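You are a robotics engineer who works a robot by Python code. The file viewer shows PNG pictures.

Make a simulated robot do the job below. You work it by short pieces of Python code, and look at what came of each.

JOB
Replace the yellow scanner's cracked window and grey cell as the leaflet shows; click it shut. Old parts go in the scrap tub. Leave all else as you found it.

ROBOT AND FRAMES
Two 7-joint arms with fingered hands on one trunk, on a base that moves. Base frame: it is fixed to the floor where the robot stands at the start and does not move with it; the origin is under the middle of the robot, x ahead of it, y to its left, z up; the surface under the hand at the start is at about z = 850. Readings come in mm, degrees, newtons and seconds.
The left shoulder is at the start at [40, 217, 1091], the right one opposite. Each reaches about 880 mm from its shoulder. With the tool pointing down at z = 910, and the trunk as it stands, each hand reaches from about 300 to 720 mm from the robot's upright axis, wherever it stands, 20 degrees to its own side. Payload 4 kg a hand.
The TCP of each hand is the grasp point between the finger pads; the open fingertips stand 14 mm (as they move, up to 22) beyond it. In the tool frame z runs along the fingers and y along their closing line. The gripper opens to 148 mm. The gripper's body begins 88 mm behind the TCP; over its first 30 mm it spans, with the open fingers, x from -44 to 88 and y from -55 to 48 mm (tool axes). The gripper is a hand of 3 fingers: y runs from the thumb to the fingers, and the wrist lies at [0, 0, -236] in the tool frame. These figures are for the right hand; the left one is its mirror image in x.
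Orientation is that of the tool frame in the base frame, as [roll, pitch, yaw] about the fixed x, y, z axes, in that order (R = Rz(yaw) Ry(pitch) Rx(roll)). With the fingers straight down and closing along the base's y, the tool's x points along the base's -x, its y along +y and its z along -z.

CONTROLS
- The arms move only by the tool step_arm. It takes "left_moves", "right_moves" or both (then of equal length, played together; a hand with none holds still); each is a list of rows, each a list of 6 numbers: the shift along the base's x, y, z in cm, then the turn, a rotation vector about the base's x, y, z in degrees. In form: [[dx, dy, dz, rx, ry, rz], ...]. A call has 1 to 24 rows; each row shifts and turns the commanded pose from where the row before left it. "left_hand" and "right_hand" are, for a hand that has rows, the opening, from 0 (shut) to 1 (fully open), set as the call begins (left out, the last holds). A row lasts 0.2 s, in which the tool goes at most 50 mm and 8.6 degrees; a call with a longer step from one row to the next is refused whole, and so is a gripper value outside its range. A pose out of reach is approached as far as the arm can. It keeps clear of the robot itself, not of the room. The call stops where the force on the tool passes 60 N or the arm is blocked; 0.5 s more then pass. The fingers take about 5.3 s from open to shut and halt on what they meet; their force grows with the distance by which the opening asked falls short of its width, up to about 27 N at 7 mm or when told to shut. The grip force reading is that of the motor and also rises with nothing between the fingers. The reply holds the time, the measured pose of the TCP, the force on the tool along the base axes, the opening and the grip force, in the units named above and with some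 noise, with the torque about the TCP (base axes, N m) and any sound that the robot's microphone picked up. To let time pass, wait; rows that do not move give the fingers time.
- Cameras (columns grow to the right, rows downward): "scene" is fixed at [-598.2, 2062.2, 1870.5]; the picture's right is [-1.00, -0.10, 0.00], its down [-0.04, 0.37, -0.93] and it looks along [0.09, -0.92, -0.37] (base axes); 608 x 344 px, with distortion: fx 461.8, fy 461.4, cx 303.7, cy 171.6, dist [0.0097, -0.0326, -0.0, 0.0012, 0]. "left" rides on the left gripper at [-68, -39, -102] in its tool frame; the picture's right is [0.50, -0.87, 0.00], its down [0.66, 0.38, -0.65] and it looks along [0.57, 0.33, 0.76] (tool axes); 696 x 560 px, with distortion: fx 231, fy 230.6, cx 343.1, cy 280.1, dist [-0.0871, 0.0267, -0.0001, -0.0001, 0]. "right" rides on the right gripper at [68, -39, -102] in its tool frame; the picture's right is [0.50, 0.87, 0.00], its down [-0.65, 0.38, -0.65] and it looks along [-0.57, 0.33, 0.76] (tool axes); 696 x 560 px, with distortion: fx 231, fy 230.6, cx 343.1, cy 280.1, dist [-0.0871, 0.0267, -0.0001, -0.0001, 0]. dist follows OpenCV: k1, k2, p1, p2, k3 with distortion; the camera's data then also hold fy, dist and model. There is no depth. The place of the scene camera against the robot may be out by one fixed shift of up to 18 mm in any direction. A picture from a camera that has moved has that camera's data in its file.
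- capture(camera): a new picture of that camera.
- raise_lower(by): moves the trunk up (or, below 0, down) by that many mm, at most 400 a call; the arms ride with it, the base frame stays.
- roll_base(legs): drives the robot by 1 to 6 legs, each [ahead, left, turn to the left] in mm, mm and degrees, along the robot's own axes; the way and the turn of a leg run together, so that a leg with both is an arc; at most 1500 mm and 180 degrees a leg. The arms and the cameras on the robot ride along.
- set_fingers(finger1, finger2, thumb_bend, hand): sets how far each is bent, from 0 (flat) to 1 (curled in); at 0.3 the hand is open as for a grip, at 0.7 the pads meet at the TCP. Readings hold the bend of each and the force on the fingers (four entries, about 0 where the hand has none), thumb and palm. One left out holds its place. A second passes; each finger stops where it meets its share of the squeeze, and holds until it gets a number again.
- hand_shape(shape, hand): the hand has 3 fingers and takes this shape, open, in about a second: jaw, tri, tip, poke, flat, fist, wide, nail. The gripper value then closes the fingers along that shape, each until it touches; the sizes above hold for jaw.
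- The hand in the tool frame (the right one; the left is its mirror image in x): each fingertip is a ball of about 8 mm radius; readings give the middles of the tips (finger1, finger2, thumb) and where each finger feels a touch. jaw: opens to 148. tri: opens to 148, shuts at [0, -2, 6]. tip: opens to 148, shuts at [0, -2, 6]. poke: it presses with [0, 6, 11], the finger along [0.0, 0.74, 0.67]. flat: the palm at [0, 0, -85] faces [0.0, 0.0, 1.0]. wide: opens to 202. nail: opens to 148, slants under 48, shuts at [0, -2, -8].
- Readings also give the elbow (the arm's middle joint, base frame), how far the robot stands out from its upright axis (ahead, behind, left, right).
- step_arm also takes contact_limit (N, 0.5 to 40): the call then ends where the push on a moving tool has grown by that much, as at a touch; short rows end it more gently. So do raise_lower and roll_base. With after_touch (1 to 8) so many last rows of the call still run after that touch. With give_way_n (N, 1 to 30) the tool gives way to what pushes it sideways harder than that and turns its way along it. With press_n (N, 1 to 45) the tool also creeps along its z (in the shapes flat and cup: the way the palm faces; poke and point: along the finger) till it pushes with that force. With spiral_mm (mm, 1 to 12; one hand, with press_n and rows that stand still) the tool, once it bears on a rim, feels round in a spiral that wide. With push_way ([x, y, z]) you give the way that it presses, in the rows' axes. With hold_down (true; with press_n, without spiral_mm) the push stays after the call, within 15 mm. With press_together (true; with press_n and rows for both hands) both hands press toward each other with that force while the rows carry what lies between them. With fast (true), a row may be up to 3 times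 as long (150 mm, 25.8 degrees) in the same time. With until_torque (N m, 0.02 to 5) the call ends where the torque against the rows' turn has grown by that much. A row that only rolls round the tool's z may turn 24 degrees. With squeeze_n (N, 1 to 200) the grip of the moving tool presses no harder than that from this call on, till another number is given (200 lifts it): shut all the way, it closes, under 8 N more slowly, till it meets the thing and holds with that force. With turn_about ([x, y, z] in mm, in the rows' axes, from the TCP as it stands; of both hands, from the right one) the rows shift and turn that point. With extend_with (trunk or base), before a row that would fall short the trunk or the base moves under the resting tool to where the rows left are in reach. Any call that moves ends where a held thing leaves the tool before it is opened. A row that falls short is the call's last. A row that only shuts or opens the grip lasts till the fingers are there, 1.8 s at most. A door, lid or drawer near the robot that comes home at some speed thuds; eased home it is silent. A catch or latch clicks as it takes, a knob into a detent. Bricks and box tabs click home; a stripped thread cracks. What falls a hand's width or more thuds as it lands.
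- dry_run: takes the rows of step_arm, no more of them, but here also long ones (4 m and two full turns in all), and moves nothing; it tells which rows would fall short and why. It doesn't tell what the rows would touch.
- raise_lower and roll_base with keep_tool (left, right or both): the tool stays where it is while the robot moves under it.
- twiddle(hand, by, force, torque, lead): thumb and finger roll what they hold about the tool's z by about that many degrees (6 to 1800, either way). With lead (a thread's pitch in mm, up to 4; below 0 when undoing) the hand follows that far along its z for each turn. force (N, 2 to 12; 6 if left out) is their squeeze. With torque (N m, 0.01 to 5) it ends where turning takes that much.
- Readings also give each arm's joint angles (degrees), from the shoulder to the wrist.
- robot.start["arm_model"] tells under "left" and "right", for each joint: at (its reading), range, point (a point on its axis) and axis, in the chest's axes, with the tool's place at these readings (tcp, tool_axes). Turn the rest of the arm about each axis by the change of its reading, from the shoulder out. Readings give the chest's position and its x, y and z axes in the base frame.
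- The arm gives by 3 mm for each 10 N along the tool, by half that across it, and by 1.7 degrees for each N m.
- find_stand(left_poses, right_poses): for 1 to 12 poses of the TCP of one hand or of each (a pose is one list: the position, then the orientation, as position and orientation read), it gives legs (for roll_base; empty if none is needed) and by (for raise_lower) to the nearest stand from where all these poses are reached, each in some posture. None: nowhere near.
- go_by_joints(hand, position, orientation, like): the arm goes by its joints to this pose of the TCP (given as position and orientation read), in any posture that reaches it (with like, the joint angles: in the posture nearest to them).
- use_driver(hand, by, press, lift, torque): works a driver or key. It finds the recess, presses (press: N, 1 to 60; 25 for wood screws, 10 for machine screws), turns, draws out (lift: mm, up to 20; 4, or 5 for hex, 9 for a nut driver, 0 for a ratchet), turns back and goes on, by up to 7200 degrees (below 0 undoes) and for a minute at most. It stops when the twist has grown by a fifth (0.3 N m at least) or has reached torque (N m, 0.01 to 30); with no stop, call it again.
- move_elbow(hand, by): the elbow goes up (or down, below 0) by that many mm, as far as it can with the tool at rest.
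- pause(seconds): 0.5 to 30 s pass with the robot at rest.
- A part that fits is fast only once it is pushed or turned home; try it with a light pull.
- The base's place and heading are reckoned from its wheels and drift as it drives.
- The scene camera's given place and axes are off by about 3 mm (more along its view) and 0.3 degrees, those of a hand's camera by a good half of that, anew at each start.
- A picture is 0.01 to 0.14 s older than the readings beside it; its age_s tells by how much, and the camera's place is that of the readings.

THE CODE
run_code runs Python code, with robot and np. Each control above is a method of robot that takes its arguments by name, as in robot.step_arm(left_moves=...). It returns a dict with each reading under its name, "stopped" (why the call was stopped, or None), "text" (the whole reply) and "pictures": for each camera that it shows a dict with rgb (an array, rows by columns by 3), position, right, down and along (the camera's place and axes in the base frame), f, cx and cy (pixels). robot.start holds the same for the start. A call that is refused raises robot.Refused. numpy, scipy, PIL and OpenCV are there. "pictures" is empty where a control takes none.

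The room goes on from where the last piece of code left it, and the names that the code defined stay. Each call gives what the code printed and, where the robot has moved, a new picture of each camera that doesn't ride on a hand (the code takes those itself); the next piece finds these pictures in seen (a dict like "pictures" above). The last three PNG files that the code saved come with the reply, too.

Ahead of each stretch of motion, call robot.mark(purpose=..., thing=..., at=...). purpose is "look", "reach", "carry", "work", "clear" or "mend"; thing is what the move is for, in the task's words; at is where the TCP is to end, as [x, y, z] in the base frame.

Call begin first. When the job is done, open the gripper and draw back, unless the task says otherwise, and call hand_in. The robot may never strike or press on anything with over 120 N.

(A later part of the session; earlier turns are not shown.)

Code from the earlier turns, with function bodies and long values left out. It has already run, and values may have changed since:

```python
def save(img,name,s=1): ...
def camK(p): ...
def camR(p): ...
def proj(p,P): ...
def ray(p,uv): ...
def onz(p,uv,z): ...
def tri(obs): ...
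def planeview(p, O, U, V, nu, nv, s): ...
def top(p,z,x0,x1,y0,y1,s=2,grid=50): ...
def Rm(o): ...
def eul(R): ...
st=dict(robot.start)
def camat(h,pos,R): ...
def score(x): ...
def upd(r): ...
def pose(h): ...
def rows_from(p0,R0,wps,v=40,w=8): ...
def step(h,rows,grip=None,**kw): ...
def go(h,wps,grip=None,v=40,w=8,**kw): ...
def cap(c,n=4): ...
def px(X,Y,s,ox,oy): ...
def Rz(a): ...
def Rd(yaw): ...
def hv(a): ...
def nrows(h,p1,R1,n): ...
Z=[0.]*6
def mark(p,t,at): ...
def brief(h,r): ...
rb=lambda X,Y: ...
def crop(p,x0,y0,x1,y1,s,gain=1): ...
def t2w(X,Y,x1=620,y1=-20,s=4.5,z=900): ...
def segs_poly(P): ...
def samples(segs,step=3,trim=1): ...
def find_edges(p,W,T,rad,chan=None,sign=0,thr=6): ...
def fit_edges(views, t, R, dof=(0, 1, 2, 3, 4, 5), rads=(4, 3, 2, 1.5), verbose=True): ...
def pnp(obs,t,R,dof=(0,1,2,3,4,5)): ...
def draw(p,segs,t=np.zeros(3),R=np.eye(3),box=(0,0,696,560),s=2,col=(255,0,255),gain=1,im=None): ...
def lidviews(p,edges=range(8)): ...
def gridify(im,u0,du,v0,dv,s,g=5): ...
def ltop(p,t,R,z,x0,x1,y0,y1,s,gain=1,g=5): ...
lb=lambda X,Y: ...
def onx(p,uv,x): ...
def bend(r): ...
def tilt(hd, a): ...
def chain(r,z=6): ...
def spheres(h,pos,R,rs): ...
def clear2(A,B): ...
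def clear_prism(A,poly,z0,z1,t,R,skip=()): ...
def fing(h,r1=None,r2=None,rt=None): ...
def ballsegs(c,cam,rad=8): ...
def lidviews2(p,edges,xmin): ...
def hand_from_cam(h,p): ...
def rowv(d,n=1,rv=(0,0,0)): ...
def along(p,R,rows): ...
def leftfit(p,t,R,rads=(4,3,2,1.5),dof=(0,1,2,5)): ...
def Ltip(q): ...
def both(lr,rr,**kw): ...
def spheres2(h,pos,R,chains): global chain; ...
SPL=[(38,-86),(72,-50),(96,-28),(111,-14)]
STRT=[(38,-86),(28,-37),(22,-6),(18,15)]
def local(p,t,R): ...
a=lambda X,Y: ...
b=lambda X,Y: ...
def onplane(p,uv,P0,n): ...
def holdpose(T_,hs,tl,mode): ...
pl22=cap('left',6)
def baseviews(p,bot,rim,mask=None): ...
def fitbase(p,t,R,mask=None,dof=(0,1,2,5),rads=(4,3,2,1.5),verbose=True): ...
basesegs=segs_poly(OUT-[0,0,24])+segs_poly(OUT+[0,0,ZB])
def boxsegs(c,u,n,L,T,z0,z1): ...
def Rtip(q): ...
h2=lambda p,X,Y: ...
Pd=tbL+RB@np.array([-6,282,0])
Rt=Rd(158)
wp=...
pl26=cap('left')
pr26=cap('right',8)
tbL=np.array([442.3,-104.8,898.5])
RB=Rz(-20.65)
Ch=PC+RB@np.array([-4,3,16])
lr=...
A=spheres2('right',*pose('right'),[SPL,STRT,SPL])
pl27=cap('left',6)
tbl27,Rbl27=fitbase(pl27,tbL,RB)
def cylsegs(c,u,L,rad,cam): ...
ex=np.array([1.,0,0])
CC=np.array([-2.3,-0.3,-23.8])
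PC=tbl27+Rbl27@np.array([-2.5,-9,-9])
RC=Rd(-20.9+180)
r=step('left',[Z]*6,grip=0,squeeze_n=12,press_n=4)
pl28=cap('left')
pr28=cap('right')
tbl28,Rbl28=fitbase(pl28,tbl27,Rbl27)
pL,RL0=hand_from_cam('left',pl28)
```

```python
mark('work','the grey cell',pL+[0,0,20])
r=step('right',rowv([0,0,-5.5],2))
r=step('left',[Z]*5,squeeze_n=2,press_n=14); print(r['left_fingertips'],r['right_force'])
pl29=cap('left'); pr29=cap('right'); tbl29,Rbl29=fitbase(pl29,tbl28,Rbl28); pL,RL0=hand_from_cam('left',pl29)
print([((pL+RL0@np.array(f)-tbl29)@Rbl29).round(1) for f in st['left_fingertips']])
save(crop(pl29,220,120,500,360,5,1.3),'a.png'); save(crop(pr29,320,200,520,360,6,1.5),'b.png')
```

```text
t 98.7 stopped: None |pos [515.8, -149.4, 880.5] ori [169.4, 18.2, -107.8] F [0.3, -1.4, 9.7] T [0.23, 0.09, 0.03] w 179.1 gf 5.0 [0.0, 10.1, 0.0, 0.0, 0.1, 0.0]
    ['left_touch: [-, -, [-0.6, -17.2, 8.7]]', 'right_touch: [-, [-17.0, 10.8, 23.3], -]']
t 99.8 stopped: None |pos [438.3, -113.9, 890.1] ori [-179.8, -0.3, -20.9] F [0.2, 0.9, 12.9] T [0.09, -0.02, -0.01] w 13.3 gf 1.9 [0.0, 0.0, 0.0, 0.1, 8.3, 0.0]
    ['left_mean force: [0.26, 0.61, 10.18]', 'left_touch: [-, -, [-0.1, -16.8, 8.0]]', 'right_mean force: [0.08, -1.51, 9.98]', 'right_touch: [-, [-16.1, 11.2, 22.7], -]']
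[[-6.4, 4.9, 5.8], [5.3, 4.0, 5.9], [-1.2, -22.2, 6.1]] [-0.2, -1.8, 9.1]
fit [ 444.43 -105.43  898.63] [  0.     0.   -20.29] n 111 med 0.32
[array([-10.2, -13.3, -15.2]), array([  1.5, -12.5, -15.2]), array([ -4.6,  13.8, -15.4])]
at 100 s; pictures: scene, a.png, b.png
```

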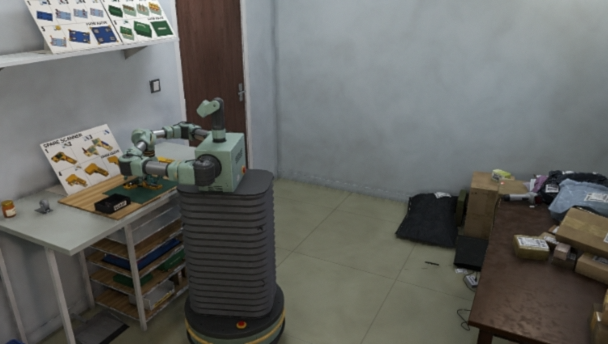

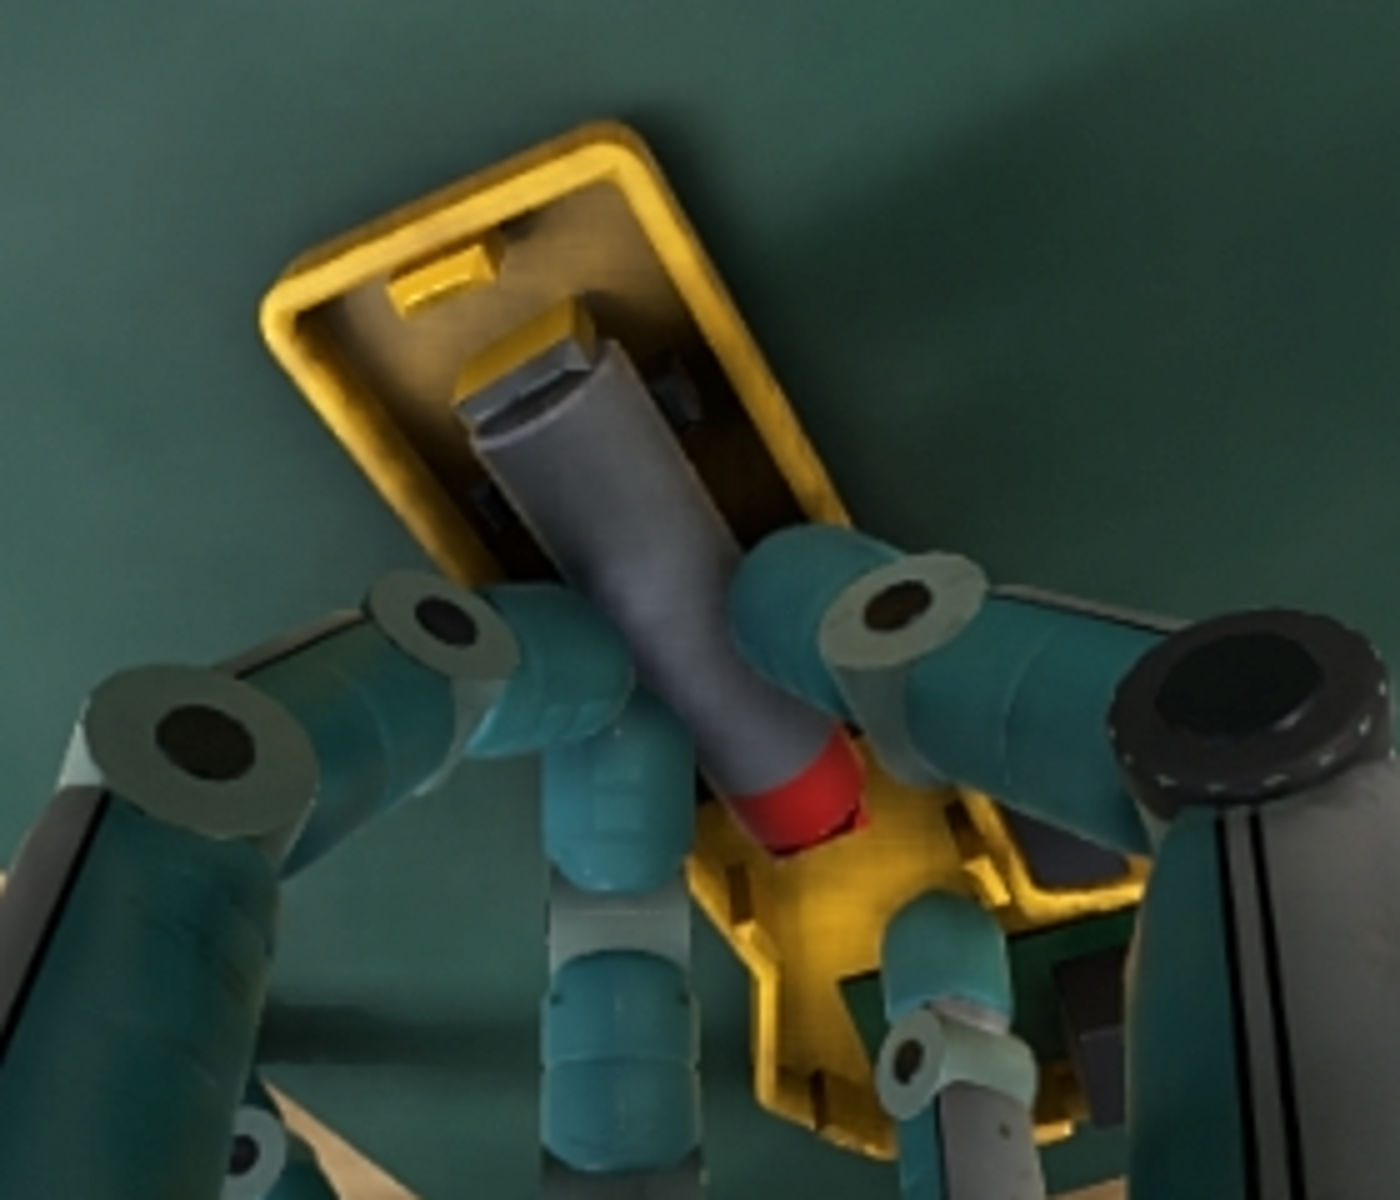

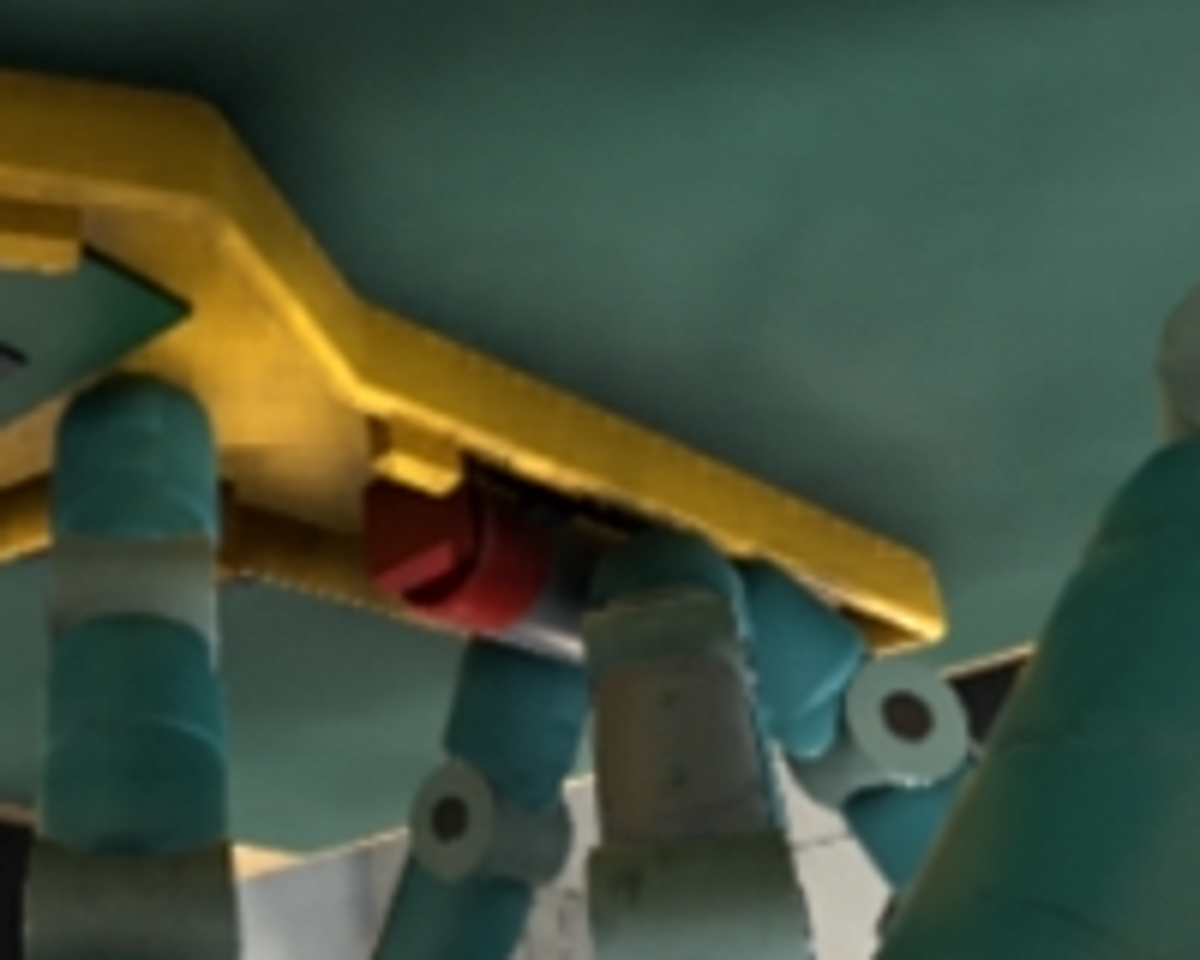

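```python
r=both([Z]*4+rowv([0,0,11],8),rowv([0,0,-3],2),squeeze_n=14); brief('left',r)
pl30=cap('left'); pr30=cap('right'); tbl30,Rbl30=fitbase(pl30,tbl29,Rbl29); pL,RL0=hand_from_cam('left',pl30)
print([((pL+RL0@np.array(f)-tbl30)@Rbl30).round(1) for f in st['left_fingertips']])
save(crop(pl30,220,120,500,360,5,1.3),'a.png'); save(crop(pr30,320,200,520,360,6,1.5),'b.png')
```

```text
L [436.7, -114.8, 893.7] [-179.9, 0.0, -21.2] F [-1.1, -0.2, 2.4] [0.0, 0.03, -0.04] [0.1, 0.1, 0.0, 0.1, 2.3, 0.0] [[-6.2, 1.2, 5.7], [6.1, 1.8, 5.1], [-0.4, -16.9, 3.9]]
t 102.8 stopped: None |pos [517.0, -150.8, 880.2] ori [169.2, 18.7, -107.9] F [0.6, -3.2, 14.7] T [0.33, 0.12, -0.01] w 178.4 gf 7.7 [0.3, 14.1, 0.0, 0.1, 0.1, 0.1]
    ['left_touch: [-, -, [2.4, -16.2, 11.9]]', 'right_touch: [[99.6, 54.6, -6.2], [-18.0, 10.9, 22.5], -]']
   Rtips [[98.3, 56.0, -14.8], [-16.6, 9.9, 16.3], [0.3, -110.9, -13.2]]
t 102.8 stopped: None |pos [436.7, -114.8, 893.7] ori [-179.9, 0.0, -21.2] F [-1.1, -0.2, 2.4] T [0.0, 0.03, -0.04] w 13.1 gf 5.1 [0.1, 0.1, 0.0, 0.1, 2.3, 0.0]
    ['left_touch: [-, -, [2.4, -16.2, 11.9]]', 'right_touch: [[99.6, 54.6, -6.2], [-18.0, 10.9, 22.5], -]']
fit [ 444.11 -106.25  898.28] [  0.     0.   -20.43] n 115 med 0.24
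[array([ -9.9, -10.7,  -9.2]), array([  2.4, -11.4,  -8.6]), array([-3.9,  7.4, -7.3])]
at 103 s; pictures: scene, a.png, b.png
```

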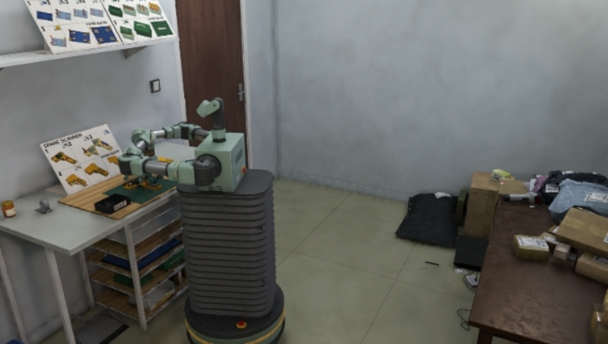

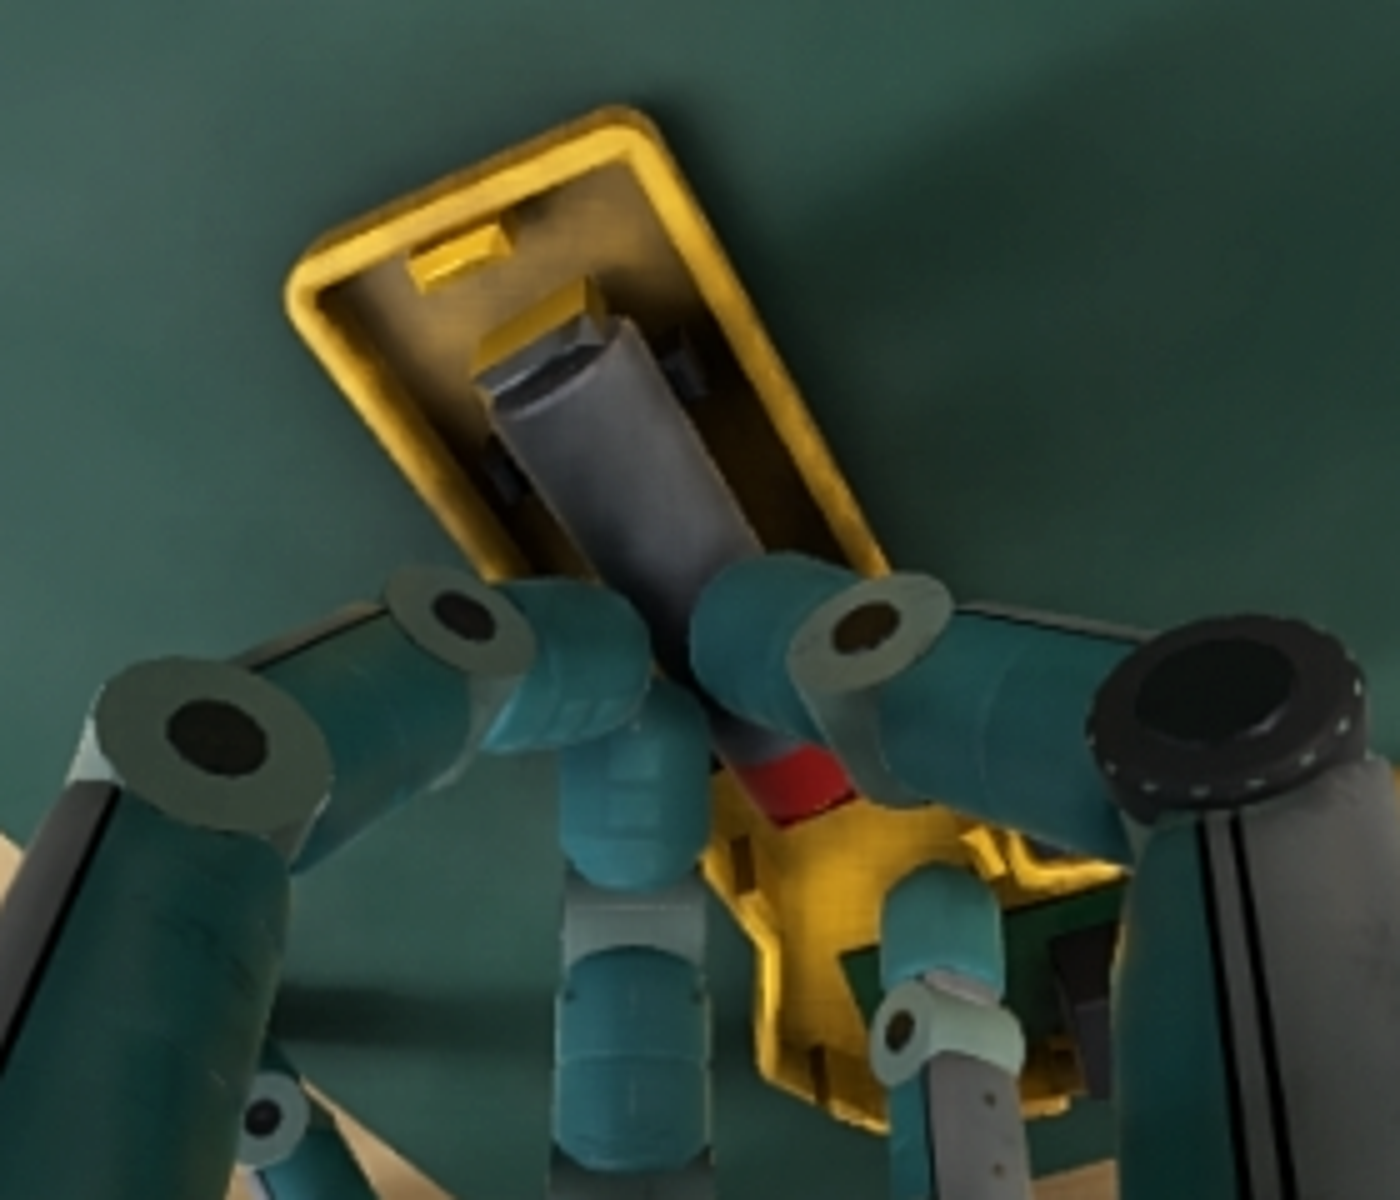

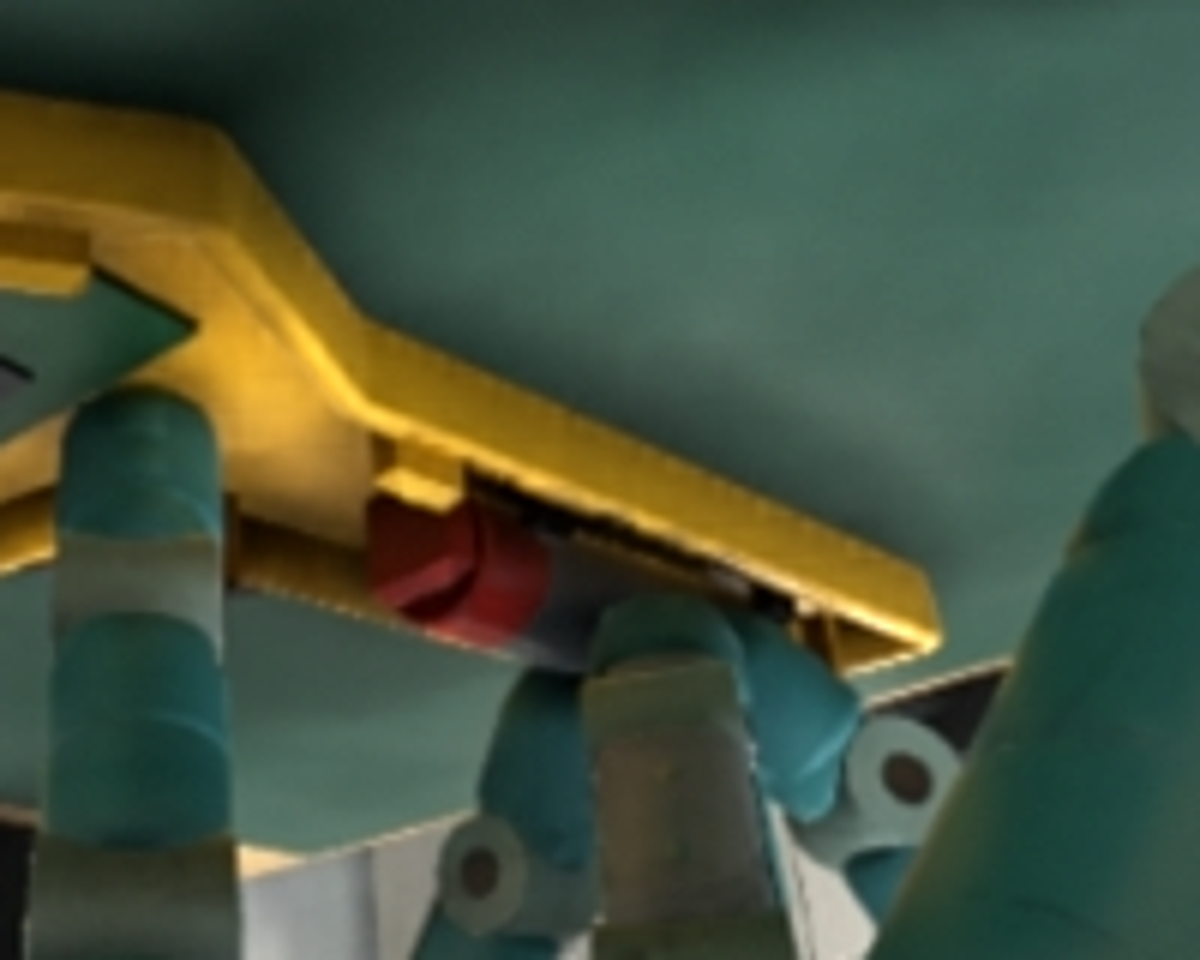

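```python
mark('mend','the grey cell',tbl30+Rbl30@np.array([-2.5,-5.4,-12]))
P1=tbl30+Rbl30@np.array([-2.5,-5.4,-2.5])
r=step('left',rows_from(pL,RL0,[(P1,Rd(-20.5+180))],v=1)+[Z],grip=(20.6-8)/74,squeeze_n=200); print(r['left_fingertips'])
pl31=cap('left'); tbl31,Rbl31=fitbase(pl31,tbl30,Rbl30); pL,RL0=hand_from_cam('left',pl31)
tp=np.array([((pL+RL0@np.array(f)-tbl31)@Rbl31) for f in st['left_fingertips']]); print(tp)
save(draw(pl31,basesegs+cylsegs(CC,ex,65,9,local(pl31,tbl31,Rbl31)['position'])+sum([ballsegs(c,local(pl31,tbl31,Rbl31)['position']) for c in tp],[]),tbl31,Rbl31,box=(220,120,500,360),s=5,gain=1.3),'a.png')
```

```text
t 104.2 stopped: None |pos [440.0, -111.5, 895.5] ori [179.7, -0.3, -20.6] F [-1.2, -0.2, 0.0] T [0.0, -0.02, 0.01] w 24.9 gf 0.1 [0.0, 0.1, 0.0, 0.0, 0.0, 0.0]
    ['right_touch: [-, [-18.5, 10.3, 22.0], -]']
[[-19.4, 10.1, 6.5], [18.0, 10.2, 6.0], [0.2, -21.3, 6.1]]
fit [ 443.9  -104.13  897.93] [  0.     0.   -20.87] n 108 med 0.22
[[-21.8  -15.86  -8.81]
 [ 15.6  -15.85  -8.23]
 [ -2.3   15.6   -8.52]]
at 104 s; pictures: scene, a.png
```

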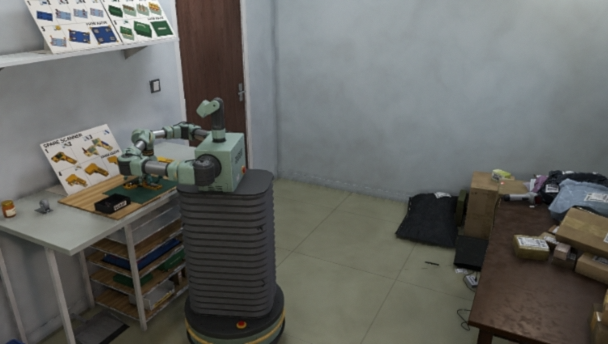

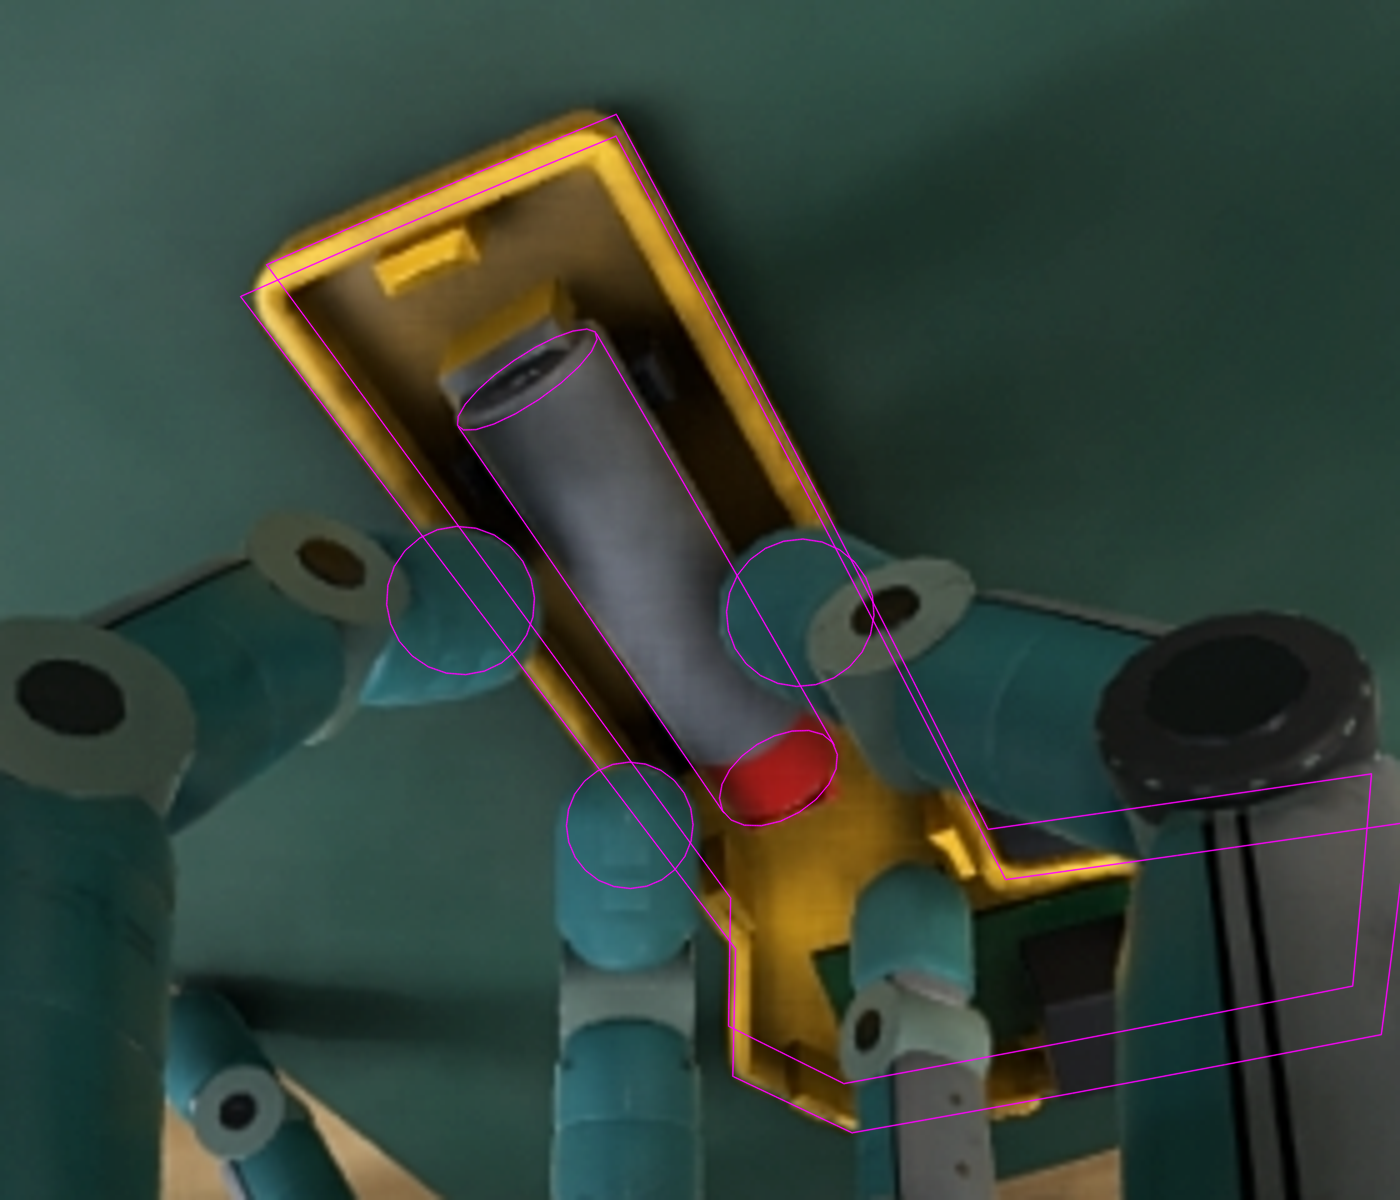

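```python
r=step('left',rowv([0,0,-6],2)+rowv([0,0,-8],4)); print(r['left_fingertips'],r['right_force'])
pl32=cap('left'); pr32=cap('right'); tbl32,Rbl32=fitbase(pl32,tbl31,Rbl31); pL,RL0=hand_from_cam('left',pl32)
tp=np.array([((pL+RL0@np.array(f)-tbl32)@Rbl32) for f in st['left_fingertips']]); print(tp)
print(st['left_touch'],[((pL+RL0@np.array(f)-tbl32)@Rbl32) for f in st['left_touch'] if f is not None and not isinstance(f,str)])
save(crop(pl32,220,120,500,360,5,1.6),'a.png'); save(crop(pr32,320,200,520,360,6,1.8),'b.png')
```

```text
t 105.7 stopped: None |pos [439.4, -111.0, 890.0] ori [179.4, -0.6, -20.5] F [0.0, 0.0, 18.2] T [-0.18, 0.05, -0.03] w 25.3 gf 0.1 [8.7, 9.6, 0.0, 0.1, 0.4, 0.1]
    ['left_touch: [[-13.8, 12.2, 12.3], [14.1, 11.8, 14.1], [0.2, -14.4, 10.1]]', 'right_touch: [-, [-16.6, 10.1, 21.3], -]']
[[-18.6, 9.1, 5.0], [18.1, 9.1, 4.7], [0.2, -21.3, 6.1]] [1.6, -0.6, 13.1]
fit [ 442.93 -106.15  897.45] [  0.     0.   -20.91] n 106 med 0.21
[[-21.01 -14.69 -12.91]
 [ 15.68 -14.47 -12.31]
 [ -2.38  15.81 -14.21]]
[[-13.8, 12.2, 12.3], [14.1, 11.8, 14.1], [0.2, -14.4, 10.1]] [array([-16.14, -17.85, -20.13]), array([ 11.78, -17.3 , -21.71]), array([ -2.31,   8.86, -18.13])]
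at 106 s; pictures: scene, a.png, b.png
```

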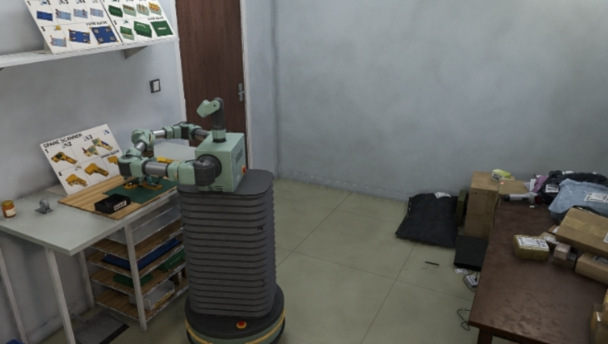

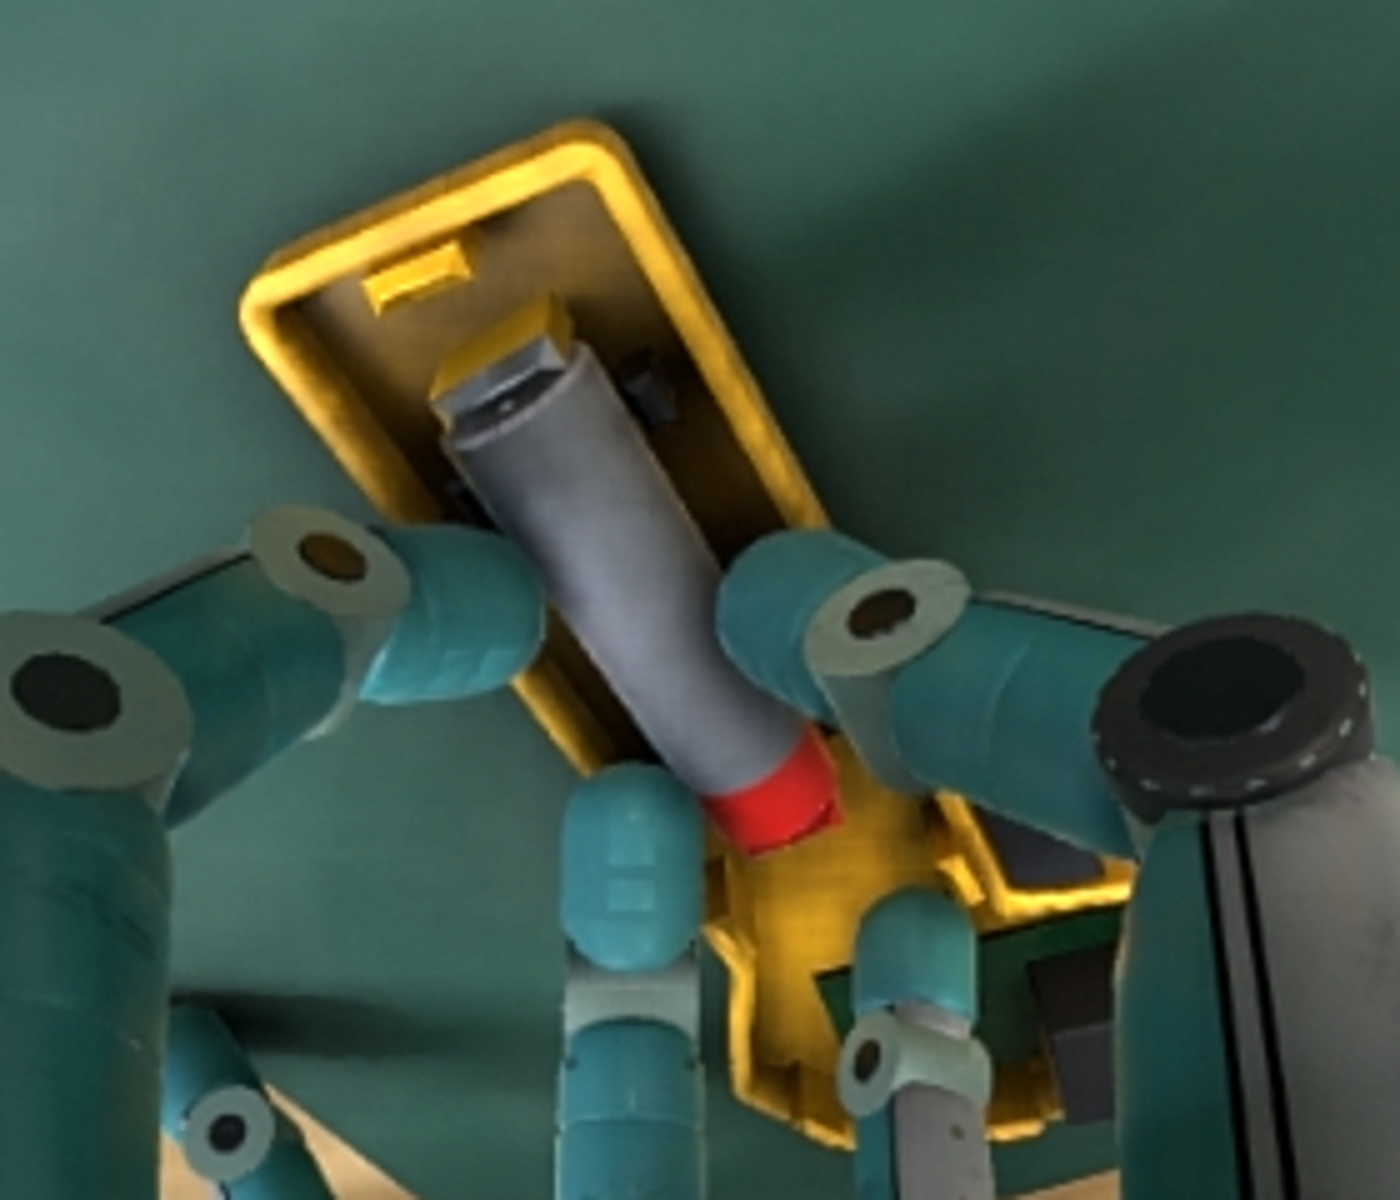

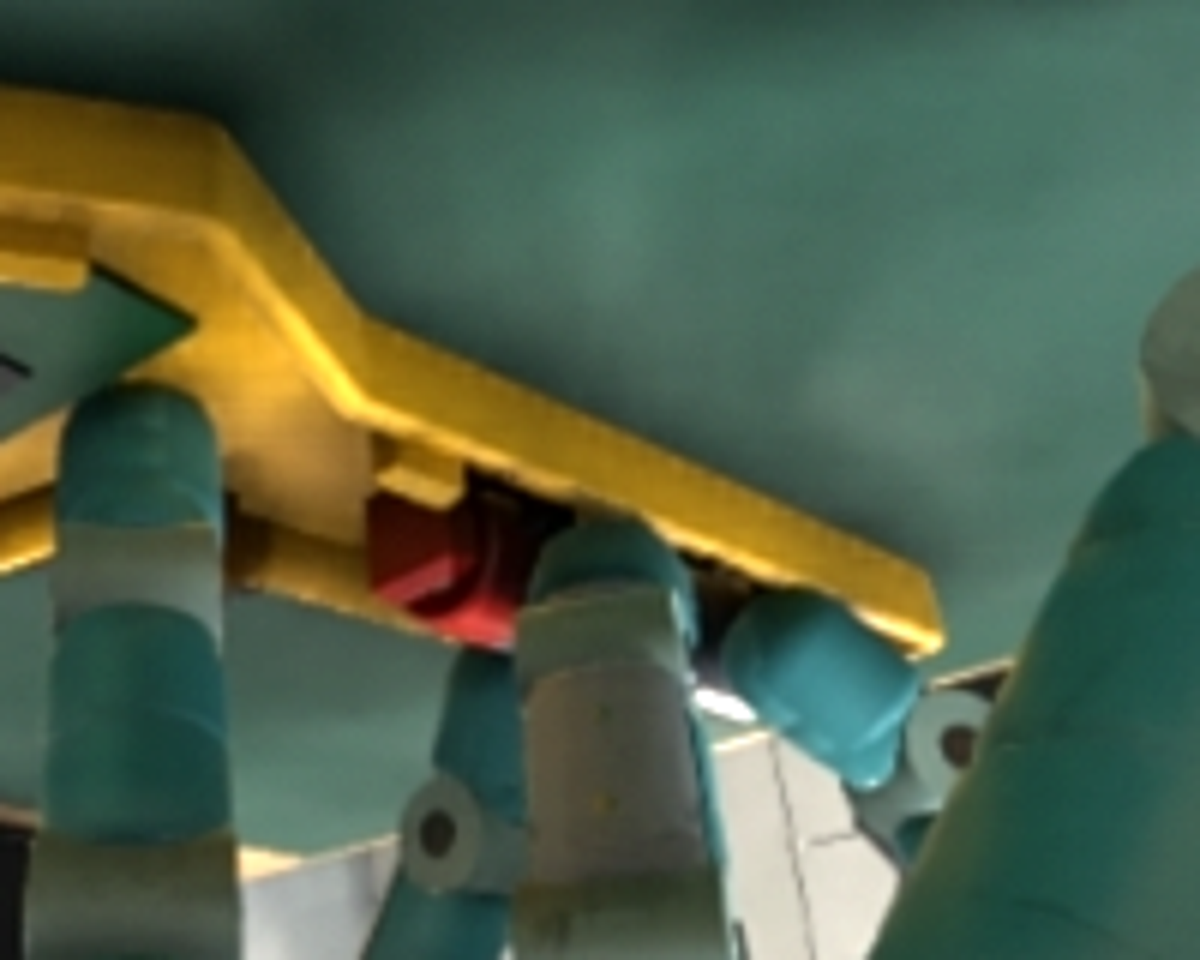

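```python
ims=[ltop(p_,t_,R_,-24,-50,42,-24,24,6,2.2,g=10) for p_,t_,R_ in((pl27,tbl27,Rbl27),(pl28,tbl28,Rbl28),(pl30,tbl30,Rbl30),(pl31,tbl31,Rbl31),(pl32,tbl32,Rbl32))]
save(np.hstack(ims),'a.png')
ims=[crop(p_,295,165,375,235,8,2.5) for p_ in(pl28,pl30,pl31,pl32)]
save(np.vstack([np.hstack(ims[:2]),np.hstack(ims[2:])]),'b.png')
save(crop(pl22,20,30,240,230,6,1.6),'c.png')
```

```text
at 106 s; pictures: a.png, b.png, c.png
```

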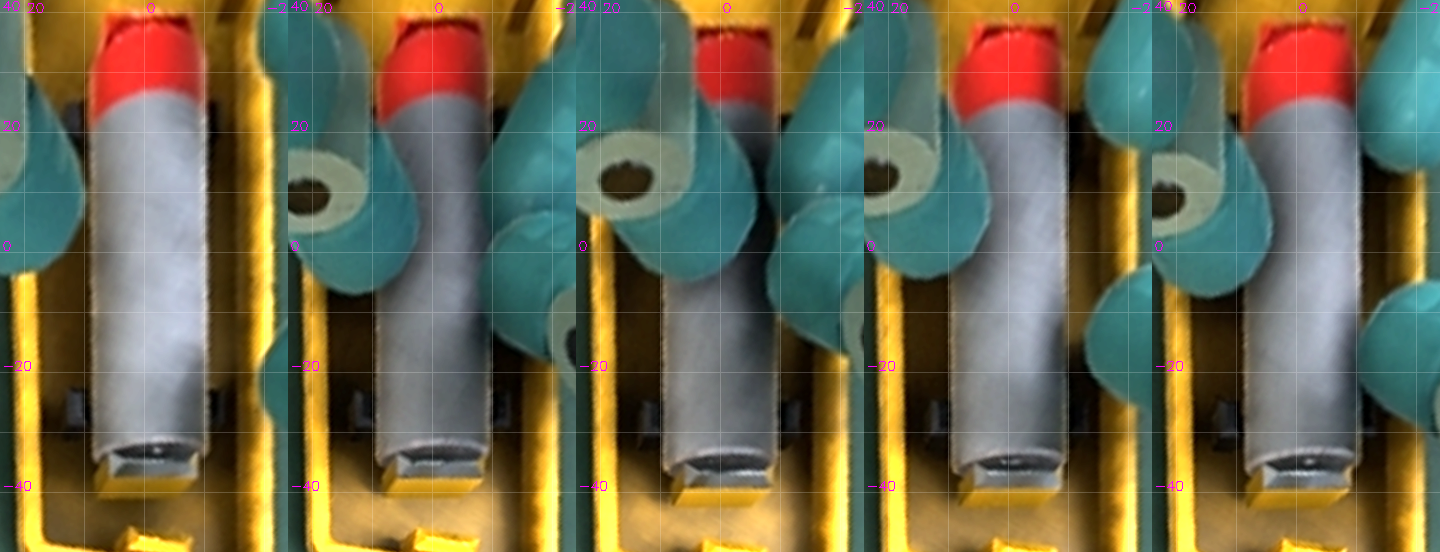

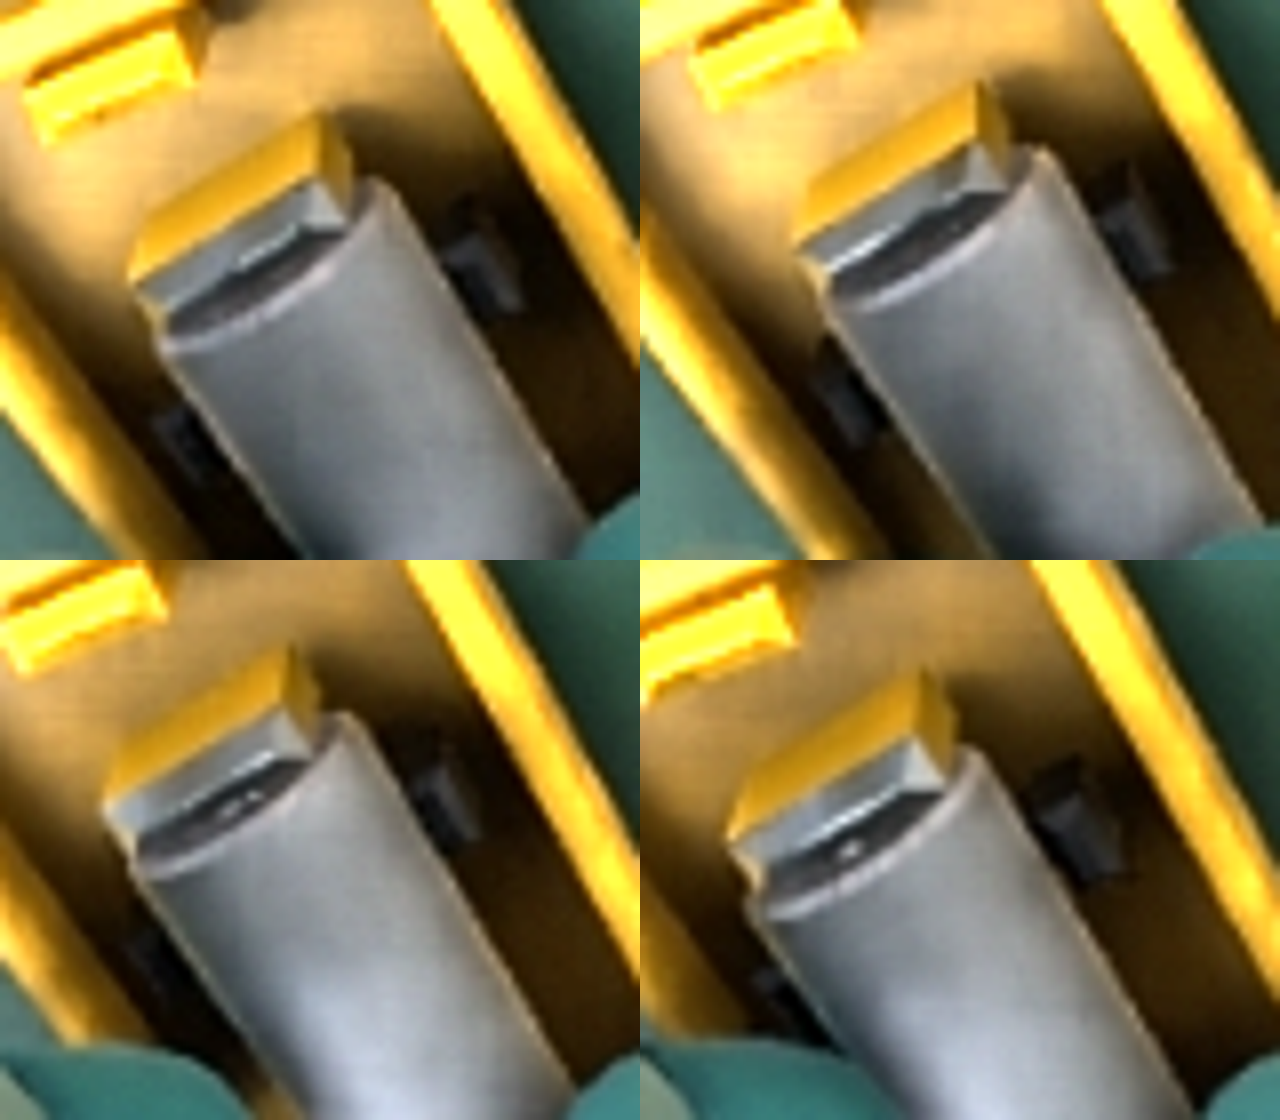

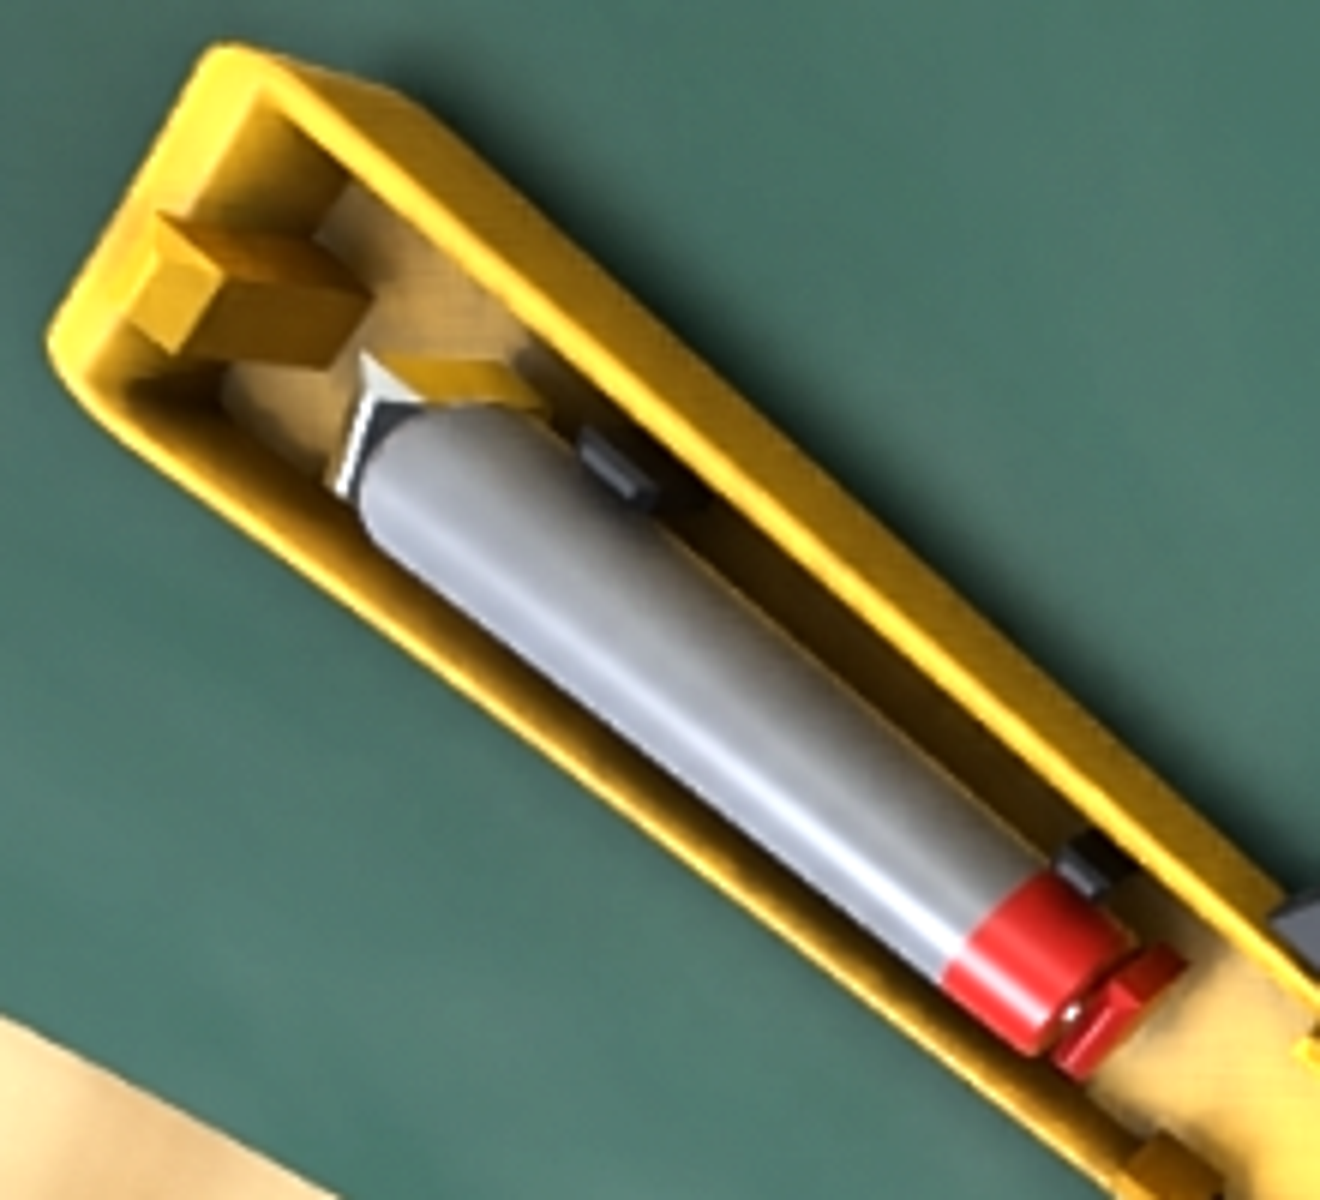

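```python
def lstate(t,R):
    p=cap('left'); tt,RR_=fitbase(p,t,R); pL,RL0=hand_from_cam('left',p)
    print('tcp',(pL-tt)@RR_,'tips',[((pL+RL0@np.array(f)-tt)@RR_).round(1) for f in st['left_fingertips']],'Rf',st['right_force'])
    return p,tt,RR_
r=step('left',rowv(Rbl32@np.array([0,3,-1.5]),3))
pl33,tbl33,Rbl33=lstate(tbl32,Rbl32); pr33=cap('right')
save(crop(pl33,220,120,500,360,5,1.6),'a.png'); save(crop(pr33,320,200,520,360,6,1.8),'b.png')
```

```text
t 106.9 stopped: None |pos [440.7, -109.9, 889.7] ori [179.0, -0.5, -20.6] F [-1.1, 0.0, 22.5] T [-0.31, 0.21, 0.0] w 23.8 gf 0.0 [14.1, 8.9, 0.0, 0.0, 0.4, 0.0]
    ['left_touch: [[-14.3, 14.0, 15.1], [14.6, 14.6, 14.8], [-5.4, -21.6, 13.5]]', 'right_touch: [-, [-15.0, 8.5, 21.2], -]']
fit [ 443.54 -105.7   897.2 ] [  0.     0.   -20.92] n 107 med 0.21
tcp [-3.02 -3.35 -7.27] tips [array([-20.4, -14.6, -12.6]), array([ 15.2, -14.5, -12.9]), array([ -2.9,  17.2, -13.5])] Rf [0.6, -0.3, 14.3]
at 107 s; pictures: scene, a.png, b.png
```

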